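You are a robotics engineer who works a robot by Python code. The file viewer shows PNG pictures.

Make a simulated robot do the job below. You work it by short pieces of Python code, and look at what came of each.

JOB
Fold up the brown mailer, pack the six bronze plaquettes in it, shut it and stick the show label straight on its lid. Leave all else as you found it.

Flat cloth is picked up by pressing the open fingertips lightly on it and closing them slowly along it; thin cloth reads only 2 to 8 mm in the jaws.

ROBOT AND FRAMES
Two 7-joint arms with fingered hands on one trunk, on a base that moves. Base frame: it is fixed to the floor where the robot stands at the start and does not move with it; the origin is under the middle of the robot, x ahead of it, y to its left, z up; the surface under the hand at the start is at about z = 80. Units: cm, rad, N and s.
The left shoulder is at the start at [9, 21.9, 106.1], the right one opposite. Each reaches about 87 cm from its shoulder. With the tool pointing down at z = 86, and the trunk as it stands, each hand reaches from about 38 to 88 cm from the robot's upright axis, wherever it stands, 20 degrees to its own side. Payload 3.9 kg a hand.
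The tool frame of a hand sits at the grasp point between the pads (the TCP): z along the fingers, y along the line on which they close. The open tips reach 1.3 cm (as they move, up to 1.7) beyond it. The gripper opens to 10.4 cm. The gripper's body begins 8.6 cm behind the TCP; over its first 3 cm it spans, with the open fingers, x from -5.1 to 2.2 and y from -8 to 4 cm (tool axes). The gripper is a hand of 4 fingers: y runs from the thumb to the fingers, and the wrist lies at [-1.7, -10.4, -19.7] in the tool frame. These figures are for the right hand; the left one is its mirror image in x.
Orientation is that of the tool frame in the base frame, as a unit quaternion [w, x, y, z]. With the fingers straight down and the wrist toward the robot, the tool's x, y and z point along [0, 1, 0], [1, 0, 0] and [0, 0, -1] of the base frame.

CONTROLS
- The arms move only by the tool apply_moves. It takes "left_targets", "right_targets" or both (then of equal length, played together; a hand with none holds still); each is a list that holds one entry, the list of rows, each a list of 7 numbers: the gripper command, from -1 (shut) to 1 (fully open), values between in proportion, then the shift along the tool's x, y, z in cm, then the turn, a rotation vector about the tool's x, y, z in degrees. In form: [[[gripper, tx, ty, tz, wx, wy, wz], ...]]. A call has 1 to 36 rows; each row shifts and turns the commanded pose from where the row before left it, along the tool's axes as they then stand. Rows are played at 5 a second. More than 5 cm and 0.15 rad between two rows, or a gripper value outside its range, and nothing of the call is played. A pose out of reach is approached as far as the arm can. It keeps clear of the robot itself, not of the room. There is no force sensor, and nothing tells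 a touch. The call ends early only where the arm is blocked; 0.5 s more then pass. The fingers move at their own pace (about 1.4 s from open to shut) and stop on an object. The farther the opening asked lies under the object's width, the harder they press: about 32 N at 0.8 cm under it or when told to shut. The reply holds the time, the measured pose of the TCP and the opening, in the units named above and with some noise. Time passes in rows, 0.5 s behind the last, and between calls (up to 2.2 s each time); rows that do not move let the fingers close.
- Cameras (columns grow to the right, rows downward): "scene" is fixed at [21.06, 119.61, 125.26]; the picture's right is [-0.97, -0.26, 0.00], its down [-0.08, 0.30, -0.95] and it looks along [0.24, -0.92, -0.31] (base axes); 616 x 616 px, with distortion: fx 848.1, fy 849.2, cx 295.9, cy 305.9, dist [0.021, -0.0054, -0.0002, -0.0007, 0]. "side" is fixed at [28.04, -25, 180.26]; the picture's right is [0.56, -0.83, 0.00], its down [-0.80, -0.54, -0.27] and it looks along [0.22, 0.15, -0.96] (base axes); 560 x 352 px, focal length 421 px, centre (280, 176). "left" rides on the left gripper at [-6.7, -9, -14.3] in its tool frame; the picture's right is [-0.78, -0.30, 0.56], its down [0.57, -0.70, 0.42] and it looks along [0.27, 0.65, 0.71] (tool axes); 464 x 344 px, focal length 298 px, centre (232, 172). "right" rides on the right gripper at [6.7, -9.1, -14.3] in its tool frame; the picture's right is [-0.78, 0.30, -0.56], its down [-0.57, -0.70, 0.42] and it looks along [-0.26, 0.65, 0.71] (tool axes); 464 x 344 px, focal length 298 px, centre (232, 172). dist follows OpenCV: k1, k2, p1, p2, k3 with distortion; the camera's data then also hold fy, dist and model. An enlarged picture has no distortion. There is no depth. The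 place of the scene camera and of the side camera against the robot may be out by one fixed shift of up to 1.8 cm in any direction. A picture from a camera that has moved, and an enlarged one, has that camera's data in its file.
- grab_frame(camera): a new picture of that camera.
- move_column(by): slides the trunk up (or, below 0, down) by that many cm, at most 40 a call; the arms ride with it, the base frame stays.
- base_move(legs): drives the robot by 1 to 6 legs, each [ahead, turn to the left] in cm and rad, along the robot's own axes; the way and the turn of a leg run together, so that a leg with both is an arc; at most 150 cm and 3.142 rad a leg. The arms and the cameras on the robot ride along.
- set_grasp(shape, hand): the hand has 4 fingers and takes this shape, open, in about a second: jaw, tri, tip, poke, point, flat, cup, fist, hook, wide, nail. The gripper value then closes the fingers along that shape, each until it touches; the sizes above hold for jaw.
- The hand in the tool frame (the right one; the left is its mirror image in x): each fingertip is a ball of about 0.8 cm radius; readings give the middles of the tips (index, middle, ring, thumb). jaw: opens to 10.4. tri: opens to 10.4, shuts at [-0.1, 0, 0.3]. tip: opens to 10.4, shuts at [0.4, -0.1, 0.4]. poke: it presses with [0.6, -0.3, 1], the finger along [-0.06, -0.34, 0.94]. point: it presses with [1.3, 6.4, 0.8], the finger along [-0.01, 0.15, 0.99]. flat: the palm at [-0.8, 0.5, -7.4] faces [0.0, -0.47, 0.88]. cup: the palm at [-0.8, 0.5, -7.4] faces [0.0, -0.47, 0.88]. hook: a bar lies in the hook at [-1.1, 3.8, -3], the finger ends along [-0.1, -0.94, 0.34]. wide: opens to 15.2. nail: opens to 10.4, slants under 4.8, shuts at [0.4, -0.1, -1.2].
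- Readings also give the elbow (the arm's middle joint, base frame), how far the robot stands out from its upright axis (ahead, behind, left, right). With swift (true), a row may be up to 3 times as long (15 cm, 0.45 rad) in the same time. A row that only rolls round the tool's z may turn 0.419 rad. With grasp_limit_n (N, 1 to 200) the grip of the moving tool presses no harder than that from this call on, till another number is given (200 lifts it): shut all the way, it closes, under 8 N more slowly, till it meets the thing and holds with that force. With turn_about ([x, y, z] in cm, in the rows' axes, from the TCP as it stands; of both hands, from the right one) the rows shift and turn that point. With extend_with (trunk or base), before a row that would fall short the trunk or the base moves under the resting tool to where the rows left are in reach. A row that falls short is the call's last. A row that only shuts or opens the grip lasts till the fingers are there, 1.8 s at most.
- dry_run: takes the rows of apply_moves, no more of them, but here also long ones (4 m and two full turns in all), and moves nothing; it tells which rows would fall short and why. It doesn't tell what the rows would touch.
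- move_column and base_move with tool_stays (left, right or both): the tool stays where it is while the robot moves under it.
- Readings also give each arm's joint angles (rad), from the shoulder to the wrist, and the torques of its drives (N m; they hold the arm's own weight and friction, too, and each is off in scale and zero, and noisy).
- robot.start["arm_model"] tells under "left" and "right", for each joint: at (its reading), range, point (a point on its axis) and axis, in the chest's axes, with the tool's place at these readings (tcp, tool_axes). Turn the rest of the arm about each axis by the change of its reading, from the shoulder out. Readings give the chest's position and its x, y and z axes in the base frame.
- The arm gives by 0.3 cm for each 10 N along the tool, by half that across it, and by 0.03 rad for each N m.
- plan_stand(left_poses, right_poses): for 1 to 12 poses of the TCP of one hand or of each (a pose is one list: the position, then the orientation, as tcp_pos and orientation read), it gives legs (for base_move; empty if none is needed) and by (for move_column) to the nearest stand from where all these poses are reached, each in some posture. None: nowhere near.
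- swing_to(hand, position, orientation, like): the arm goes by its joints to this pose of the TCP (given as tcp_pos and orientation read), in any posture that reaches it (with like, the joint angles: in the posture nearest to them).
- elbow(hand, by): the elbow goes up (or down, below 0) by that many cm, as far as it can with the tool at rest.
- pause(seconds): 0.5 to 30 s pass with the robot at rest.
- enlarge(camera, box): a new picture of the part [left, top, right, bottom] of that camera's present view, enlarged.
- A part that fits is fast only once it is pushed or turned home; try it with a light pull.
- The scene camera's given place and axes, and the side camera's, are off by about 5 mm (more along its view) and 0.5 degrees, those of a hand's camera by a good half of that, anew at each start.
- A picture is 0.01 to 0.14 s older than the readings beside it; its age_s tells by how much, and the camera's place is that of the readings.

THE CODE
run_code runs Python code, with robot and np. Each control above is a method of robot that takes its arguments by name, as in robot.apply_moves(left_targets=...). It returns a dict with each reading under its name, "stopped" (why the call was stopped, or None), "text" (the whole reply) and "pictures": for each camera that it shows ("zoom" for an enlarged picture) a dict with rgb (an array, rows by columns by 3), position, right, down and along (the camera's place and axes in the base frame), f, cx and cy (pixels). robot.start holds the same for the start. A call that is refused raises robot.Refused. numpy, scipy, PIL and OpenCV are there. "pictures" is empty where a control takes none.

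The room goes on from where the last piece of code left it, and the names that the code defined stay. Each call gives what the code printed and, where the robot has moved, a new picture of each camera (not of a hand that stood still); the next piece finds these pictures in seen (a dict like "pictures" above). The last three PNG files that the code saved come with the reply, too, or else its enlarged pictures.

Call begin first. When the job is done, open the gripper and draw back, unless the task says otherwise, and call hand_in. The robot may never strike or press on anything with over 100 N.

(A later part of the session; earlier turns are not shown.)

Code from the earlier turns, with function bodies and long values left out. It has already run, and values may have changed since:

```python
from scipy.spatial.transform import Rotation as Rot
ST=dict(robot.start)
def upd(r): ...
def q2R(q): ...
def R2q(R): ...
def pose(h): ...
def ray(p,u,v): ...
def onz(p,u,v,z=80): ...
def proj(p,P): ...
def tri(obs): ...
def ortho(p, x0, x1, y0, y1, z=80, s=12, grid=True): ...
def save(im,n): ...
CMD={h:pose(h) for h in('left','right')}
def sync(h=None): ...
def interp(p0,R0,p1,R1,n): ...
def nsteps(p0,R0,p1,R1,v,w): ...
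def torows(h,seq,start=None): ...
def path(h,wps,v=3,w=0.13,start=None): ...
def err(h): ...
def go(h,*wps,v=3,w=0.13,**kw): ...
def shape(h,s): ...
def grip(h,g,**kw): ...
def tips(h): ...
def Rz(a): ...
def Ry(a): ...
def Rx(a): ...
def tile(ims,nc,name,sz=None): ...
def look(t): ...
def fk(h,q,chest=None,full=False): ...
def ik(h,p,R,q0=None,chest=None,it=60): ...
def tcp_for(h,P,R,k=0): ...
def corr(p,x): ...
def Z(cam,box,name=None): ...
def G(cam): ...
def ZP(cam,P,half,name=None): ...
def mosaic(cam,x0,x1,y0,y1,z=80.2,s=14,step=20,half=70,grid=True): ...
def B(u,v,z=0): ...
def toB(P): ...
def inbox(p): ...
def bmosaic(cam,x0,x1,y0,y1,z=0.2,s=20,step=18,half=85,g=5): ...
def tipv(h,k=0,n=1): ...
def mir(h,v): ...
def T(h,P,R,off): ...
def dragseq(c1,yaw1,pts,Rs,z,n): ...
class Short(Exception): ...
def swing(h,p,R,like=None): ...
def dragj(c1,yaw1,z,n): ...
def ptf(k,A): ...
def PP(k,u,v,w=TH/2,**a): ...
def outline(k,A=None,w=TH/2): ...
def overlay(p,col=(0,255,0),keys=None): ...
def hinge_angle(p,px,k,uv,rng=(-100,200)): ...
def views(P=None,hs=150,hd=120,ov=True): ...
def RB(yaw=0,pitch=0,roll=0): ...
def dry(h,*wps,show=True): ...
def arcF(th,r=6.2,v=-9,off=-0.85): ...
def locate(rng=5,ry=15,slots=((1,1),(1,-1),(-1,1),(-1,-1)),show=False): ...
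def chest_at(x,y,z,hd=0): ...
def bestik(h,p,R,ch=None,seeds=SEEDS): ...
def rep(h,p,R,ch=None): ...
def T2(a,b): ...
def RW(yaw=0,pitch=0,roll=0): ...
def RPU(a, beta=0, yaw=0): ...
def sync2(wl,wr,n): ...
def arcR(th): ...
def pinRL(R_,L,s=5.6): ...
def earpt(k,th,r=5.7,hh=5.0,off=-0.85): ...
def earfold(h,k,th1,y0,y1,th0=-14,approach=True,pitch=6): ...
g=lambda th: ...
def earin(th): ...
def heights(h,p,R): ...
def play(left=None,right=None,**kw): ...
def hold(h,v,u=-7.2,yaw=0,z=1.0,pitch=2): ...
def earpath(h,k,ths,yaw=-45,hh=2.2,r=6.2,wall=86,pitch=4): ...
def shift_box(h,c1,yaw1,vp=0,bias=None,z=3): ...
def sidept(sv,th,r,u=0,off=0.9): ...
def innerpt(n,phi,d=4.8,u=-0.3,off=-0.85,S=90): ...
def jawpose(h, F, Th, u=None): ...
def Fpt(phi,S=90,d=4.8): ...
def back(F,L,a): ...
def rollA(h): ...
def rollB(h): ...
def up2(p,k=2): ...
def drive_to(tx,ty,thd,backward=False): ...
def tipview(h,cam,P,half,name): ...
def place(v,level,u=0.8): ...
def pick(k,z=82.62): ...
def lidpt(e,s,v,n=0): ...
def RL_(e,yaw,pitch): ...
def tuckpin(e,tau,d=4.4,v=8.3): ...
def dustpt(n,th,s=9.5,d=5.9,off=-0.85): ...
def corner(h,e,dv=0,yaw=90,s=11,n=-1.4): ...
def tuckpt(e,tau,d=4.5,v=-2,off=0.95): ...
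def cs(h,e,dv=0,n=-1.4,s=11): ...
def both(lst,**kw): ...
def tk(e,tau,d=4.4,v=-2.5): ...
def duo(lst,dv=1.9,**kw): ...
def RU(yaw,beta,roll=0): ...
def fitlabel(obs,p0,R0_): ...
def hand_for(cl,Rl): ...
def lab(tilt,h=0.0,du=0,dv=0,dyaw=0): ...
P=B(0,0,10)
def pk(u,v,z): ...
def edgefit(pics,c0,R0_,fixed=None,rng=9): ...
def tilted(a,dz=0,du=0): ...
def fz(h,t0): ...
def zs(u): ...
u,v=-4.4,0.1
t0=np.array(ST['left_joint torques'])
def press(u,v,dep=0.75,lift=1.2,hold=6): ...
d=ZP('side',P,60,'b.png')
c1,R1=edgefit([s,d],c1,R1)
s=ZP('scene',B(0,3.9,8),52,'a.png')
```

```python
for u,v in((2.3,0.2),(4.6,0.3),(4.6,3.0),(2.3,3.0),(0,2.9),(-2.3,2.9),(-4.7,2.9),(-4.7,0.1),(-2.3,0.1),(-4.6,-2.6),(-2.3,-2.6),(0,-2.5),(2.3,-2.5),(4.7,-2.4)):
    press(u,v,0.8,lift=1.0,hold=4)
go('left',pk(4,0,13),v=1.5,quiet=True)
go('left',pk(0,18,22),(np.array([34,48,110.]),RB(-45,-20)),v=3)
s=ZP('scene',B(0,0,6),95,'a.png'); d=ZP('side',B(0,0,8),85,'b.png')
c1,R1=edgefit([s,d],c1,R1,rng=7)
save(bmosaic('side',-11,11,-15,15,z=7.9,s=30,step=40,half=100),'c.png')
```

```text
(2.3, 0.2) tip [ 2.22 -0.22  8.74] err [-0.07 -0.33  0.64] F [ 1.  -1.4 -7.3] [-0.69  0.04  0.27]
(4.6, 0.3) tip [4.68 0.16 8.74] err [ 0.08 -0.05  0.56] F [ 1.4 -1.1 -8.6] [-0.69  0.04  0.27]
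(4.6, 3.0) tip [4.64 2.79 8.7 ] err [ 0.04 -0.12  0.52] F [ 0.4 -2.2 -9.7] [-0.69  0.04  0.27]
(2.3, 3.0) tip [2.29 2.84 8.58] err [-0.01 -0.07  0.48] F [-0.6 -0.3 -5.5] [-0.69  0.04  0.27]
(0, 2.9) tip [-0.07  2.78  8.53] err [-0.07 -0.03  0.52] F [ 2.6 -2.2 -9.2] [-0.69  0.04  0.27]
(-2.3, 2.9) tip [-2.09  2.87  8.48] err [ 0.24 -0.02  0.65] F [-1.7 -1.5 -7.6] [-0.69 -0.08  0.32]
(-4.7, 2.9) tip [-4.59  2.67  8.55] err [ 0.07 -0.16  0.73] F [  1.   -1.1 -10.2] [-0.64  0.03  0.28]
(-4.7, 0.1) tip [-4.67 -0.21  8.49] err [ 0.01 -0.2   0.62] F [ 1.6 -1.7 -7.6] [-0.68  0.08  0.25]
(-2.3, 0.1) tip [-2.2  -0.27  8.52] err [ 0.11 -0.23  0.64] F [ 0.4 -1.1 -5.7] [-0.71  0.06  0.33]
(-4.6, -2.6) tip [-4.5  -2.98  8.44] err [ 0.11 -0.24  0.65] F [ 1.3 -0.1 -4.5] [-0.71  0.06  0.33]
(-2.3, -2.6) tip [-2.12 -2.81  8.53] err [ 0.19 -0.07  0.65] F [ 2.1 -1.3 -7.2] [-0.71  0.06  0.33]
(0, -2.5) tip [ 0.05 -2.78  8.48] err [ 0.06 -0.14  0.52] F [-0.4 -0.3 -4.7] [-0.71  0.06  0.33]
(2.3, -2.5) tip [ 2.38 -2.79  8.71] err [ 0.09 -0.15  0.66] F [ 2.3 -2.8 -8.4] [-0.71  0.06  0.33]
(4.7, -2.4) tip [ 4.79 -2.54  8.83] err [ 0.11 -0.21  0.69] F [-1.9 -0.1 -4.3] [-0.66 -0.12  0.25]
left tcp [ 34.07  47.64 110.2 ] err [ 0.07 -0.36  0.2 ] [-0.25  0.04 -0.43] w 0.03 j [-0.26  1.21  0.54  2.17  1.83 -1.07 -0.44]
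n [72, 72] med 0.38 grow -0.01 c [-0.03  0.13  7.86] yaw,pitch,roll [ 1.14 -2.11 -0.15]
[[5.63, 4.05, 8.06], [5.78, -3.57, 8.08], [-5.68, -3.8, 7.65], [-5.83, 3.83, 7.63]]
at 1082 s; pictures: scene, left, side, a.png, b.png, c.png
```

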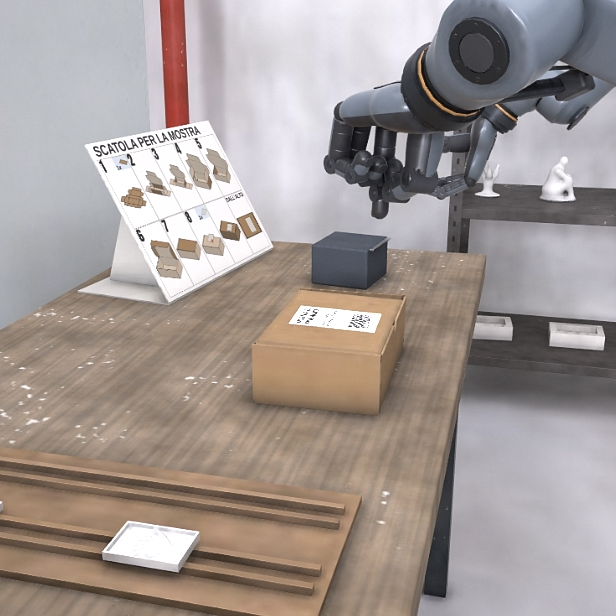

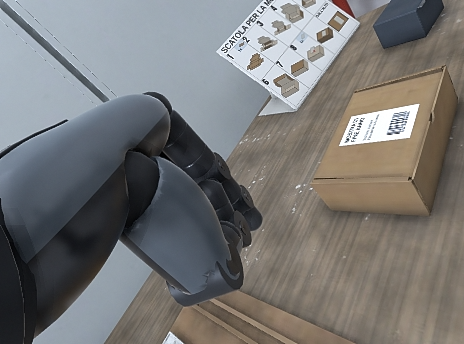

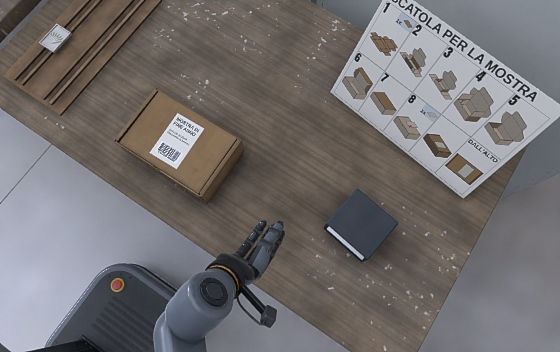

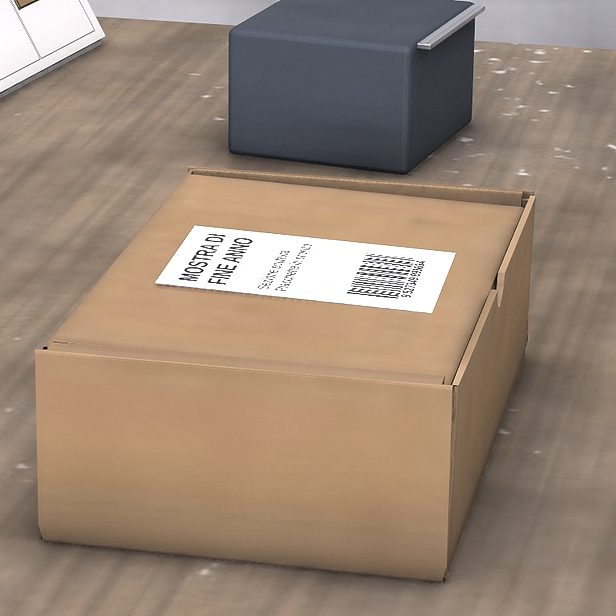

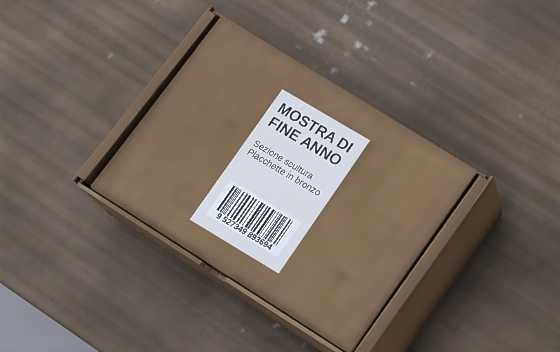

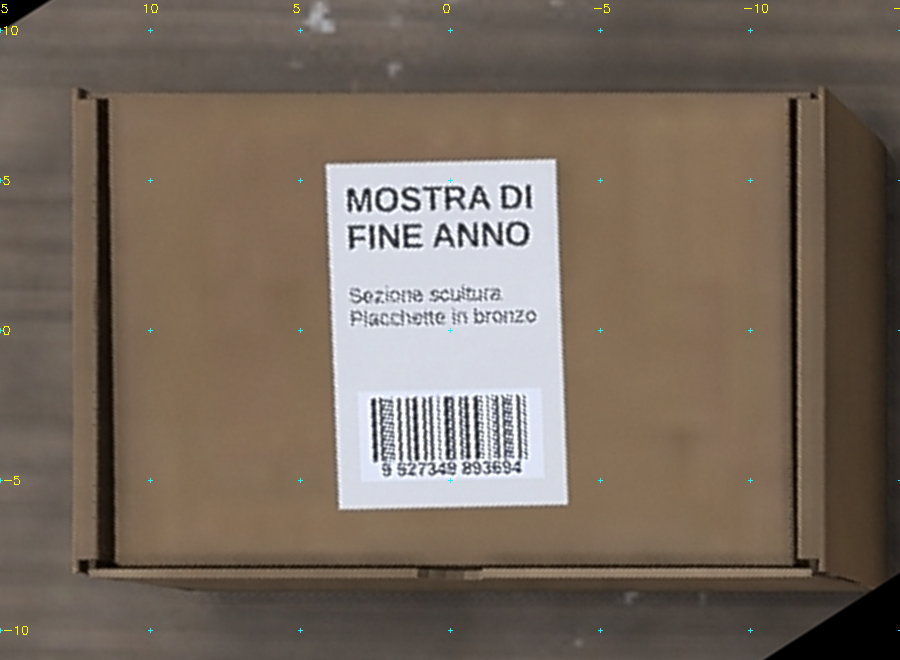

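```python
go('left',pk(0,18,22),pk(4.6,-1.6,12),v=3,quiet=True)
u,v=4.6,-1.6
go('left',pk(u,v,zs(u)+1.2),v=0.6,quiet=True); t0=np.array(ST['left_joint torques'])
go('left',pk(u,v,zs(u)+0.55),v=0.2,quiet=True); a0=toB(tips('left')[0]); print(a0.round(2),fz('left',t0).round(1))
go('left',pk(u,v-0.9,zs(u)+0.55),v=0.15,quiet=True); a1=toB(tips('left')[0]); print(a1.round(2),fz('left',t0).round(1))
go('left',pk(u,v-0.9,zs(u)+2.2),v=0.5,quiet=True)
go('left',pk(4,0,13),pk(0,18,22),(np.array([34,48,110.]),RB(-45,-20)),v=3,quiet=True)
s=ZP('scene',B(0,0,6),95,'a.png'); d=ZP('side',B(0,0,8),85,'b.png')
c1,R1=edgefit([s,d],c1,R1,rng=9)
```

```text
[ 4.68 -1.99  8.92] [ 1.  -0.1  0.5]
[ 4.48 -2.91  8.93] [-1.   0.7  0.6]
n [69, 72] med 0.37 grow -0.01 c [-0.03  0.13  7.85] yaw,pitch,roll [ 1.16 -2.1  -0.12]
[[5.63, 4.06, 8.06], [5.78, -3.57, 8.07], [-5.68, -3.8, 7.65], [-5.83, 3.82, 7.64]]
at 1095 s; pictures: scene, side, a.png, b.png
```

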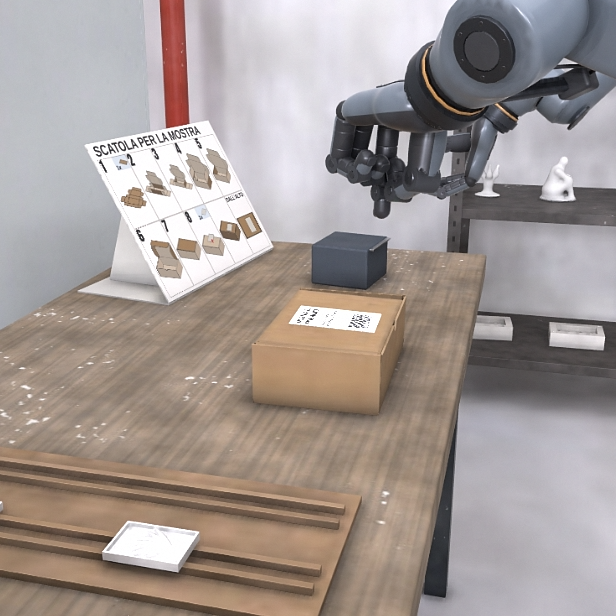

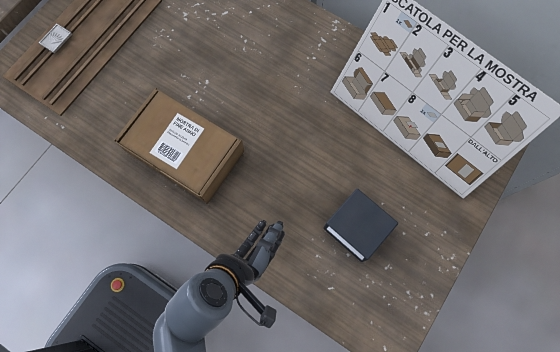

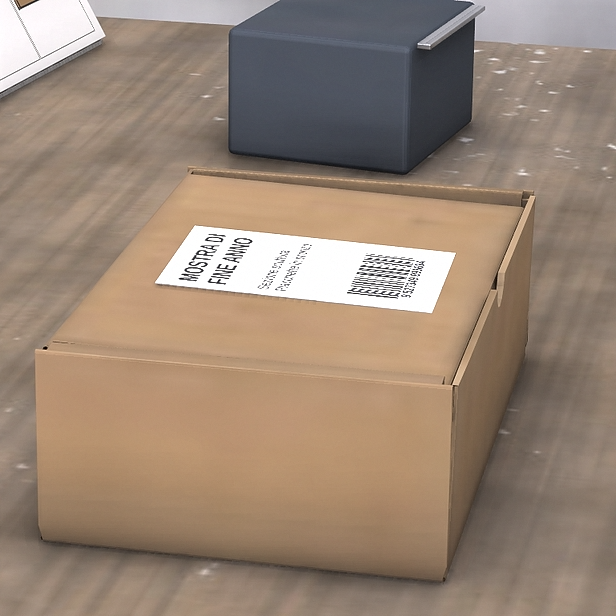

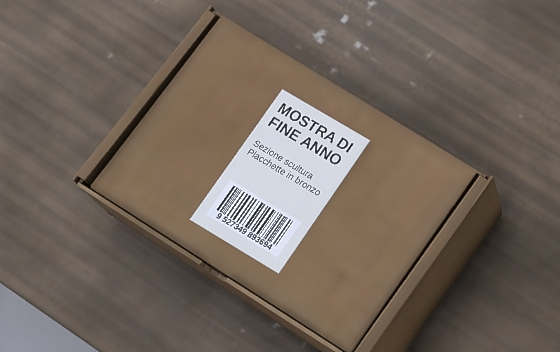

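```python
go('left',pk(0,18,22),pk(4.6,-1.3,12),v=3,quiet=True)
u,v=4.6,-1.3
go('left',pk(u,v,zs(u)+1.2),v=0.6,quiet=True); t0=np.array(ST['left_joint torques'])
go('left',pk(u,v,zs(u)+0.28),v=0.2,quiet=True); a0=toB(tips('left')[0]); print(a0.round(2),fz('left',t0).round(1))
for dv in(0.5,1.0):
    go('left',pk(u,v-dv,zs(u)+0.28),v=0.15,quiet=True); a1=toB(tips('left')[0]); print(a1.round(2),fz('left',t0).round(1))
go('left',pk(u,v-1.0,zs(u)+2.2),v=0.5,quiet=True)
go('left',pk(4,0,13),pk(0,18,22),(np.array([34,48,110.]),RB(-45,-20)),v=3,quiet=True)
s=ZP('scene',B(0,0,6),95,'a.png'); d=ZP('side',B(0,0,8),85,'b.png')
c1,R1=edgefit([s,d],c1,R1,rng=9)
```

```text
[ 4.49 -1.74  8.74] [-1.  -0.3 -4.4]
[ 4.4  -1.79  8.74] [ 0.4 -1.1 -4.2]
[ 4.42 -2.43  8.76] [-1.6 -0.1 -2.5]
n [69, 72] med 0.37 grow -0.02 c [-0.03  0.12  7.85] yaw,pitch,roll [ 1.15 -2.11 -0.12]
[[5.63, 4.05, 8.06], [5.78, -3.57, 8.07], [-5.68, -3.81, 7.65], [-5.83, 3.82, 7.63]]
at 1109 s; pictures: scene, side, a.png, b.png
```

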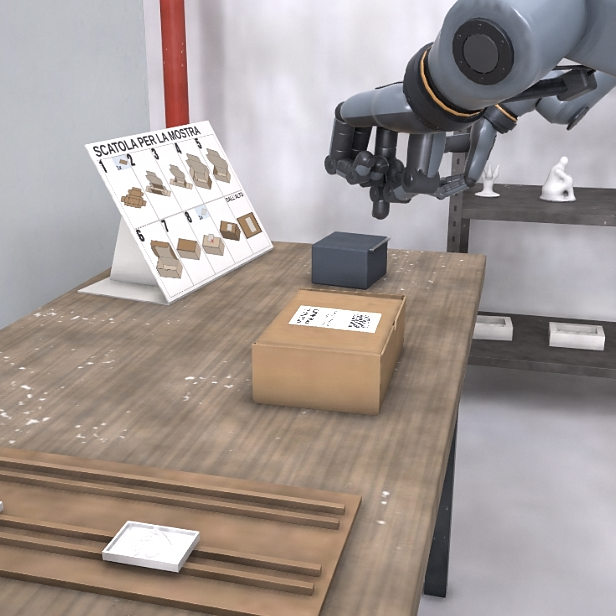

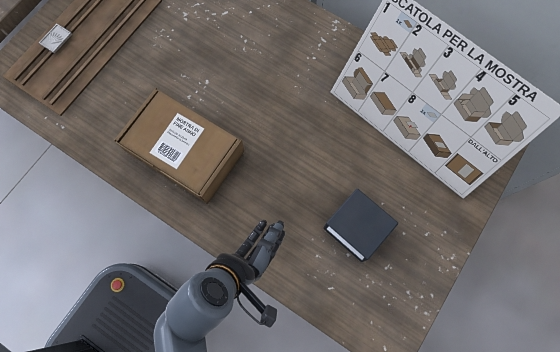

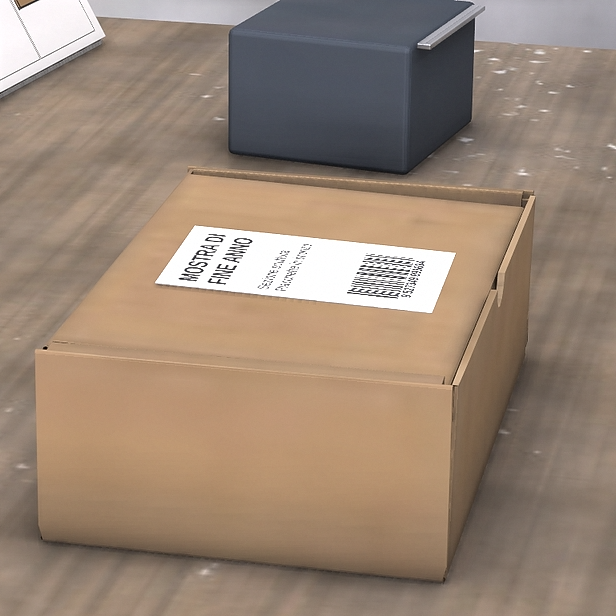

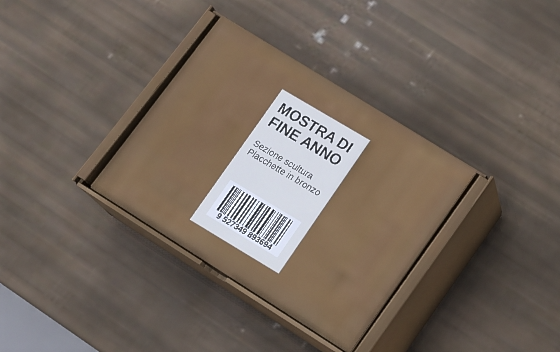

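```python
shape('left','jaw'); sync()
play(right=[(CMD['right'][0],CMD['right'][1],1.0)],grasp_limit_n=200)
go('right',(np.array([36,-30,104.]),RU(-10,15)),v=3)
r=upd(robot.base_move(legs=[[-10,0]])); sync(); print(r['stopped'],ST['robot x, y, heading'])
upd(robot.pause(seconds=8))
p0=robot.start['pictures']
save(np.hstack([p0['scene']['rgb'],G('scene')['rgb']]),'a.png')
save(np.vstack([p0['side']['rgb'],G('side')['rgb']]),'b.png')
s=ZP('scene',B(0,0,6),95,'c.png'); d=ZP('side',B(0,0,8),85)
c1,R1=edgefit([s,d],c1,R1,rng=9)
```

```text
right tcp [ 38.1  -18.09 103.06] err [ 0.01  0.   -0.01] [0. 0. 0.] w 10.36 j [ 0.08  1.86 -0.47  2.48  0.7  -0.8  -1.8 ]
right tcp [ 35.75 -29.83 104.03] err [-0.25  0.17  0.03] [ 0.24  0.15 -0.15] w 10.37 j [ 0.18  2.31 -0.81  2.4   0.57 -0.35 -1.45]
None [-24.86, 13.93, 0.002]
n [69, 72] med 0.35 grow -0.01 c [-0.02  0.12  7.85] yaw,pitch,roll [ 1.15 -2.08 -0.14]
[[5.63, 4.05, 8.05], [5.78, -3.57, 8.07], [-5.68, -3.8, 7.66], [-5.83, 3.82, 7.64]]
at 1127 s; pictures: scene, right, left, side, a.png, b.png, c.png
```

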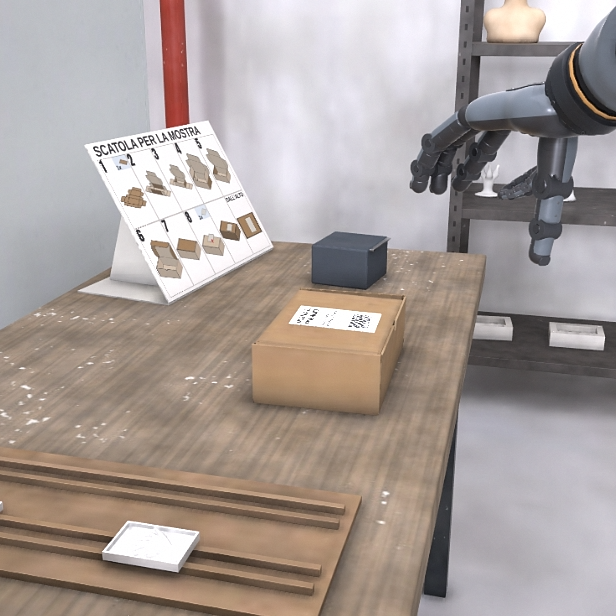

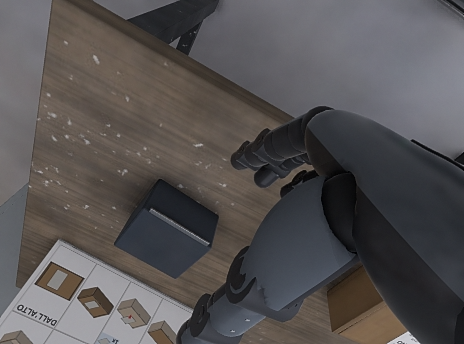

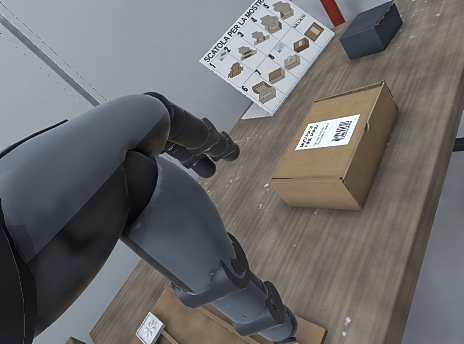

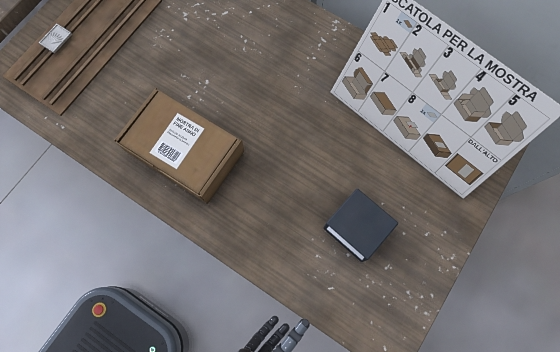

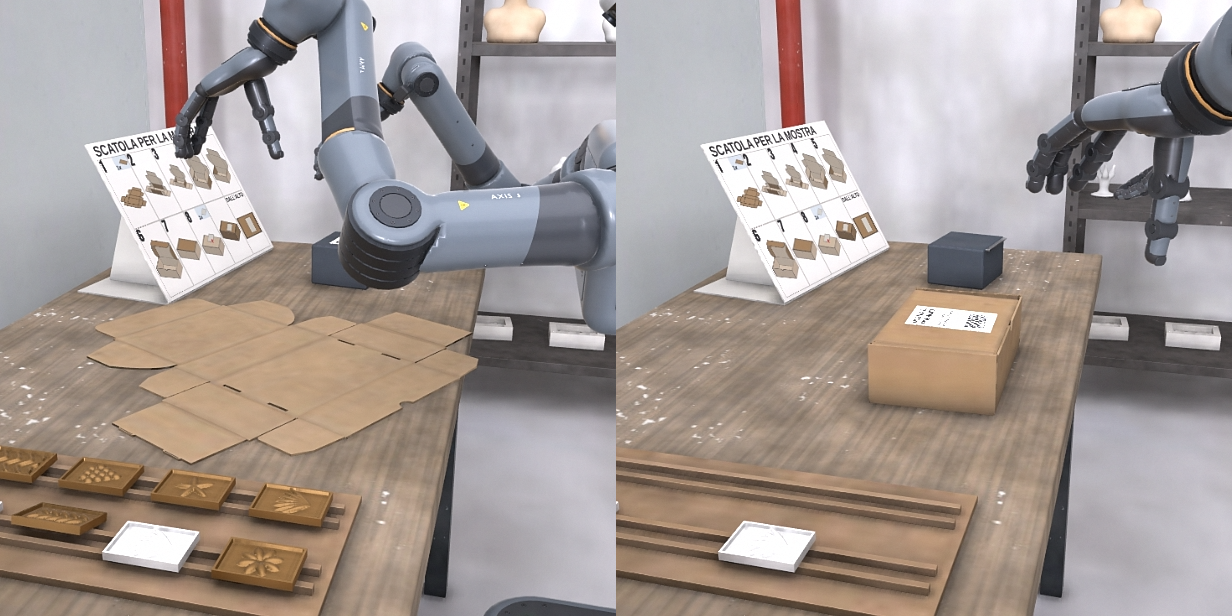

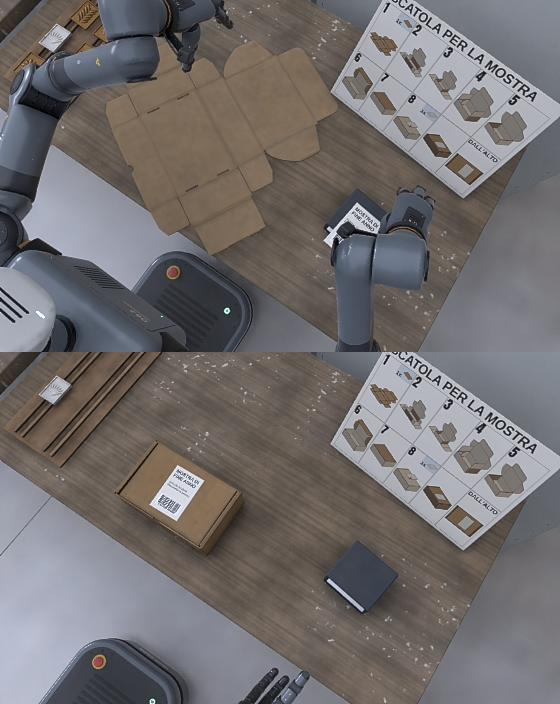

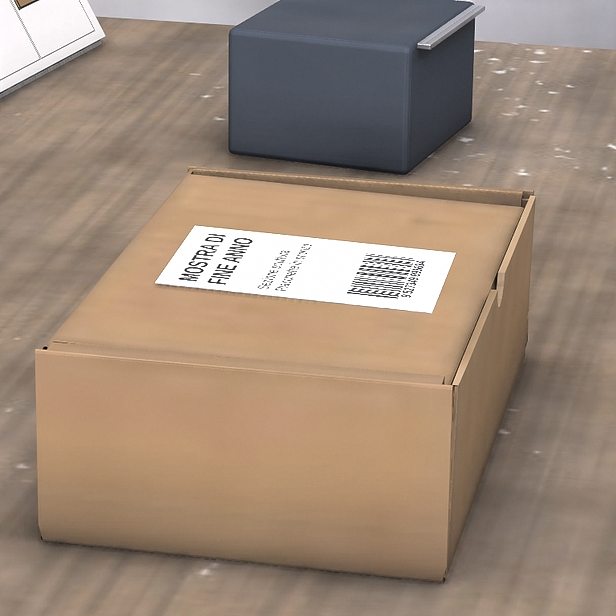

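Request:
hand_in()

```text
Handed in.
```

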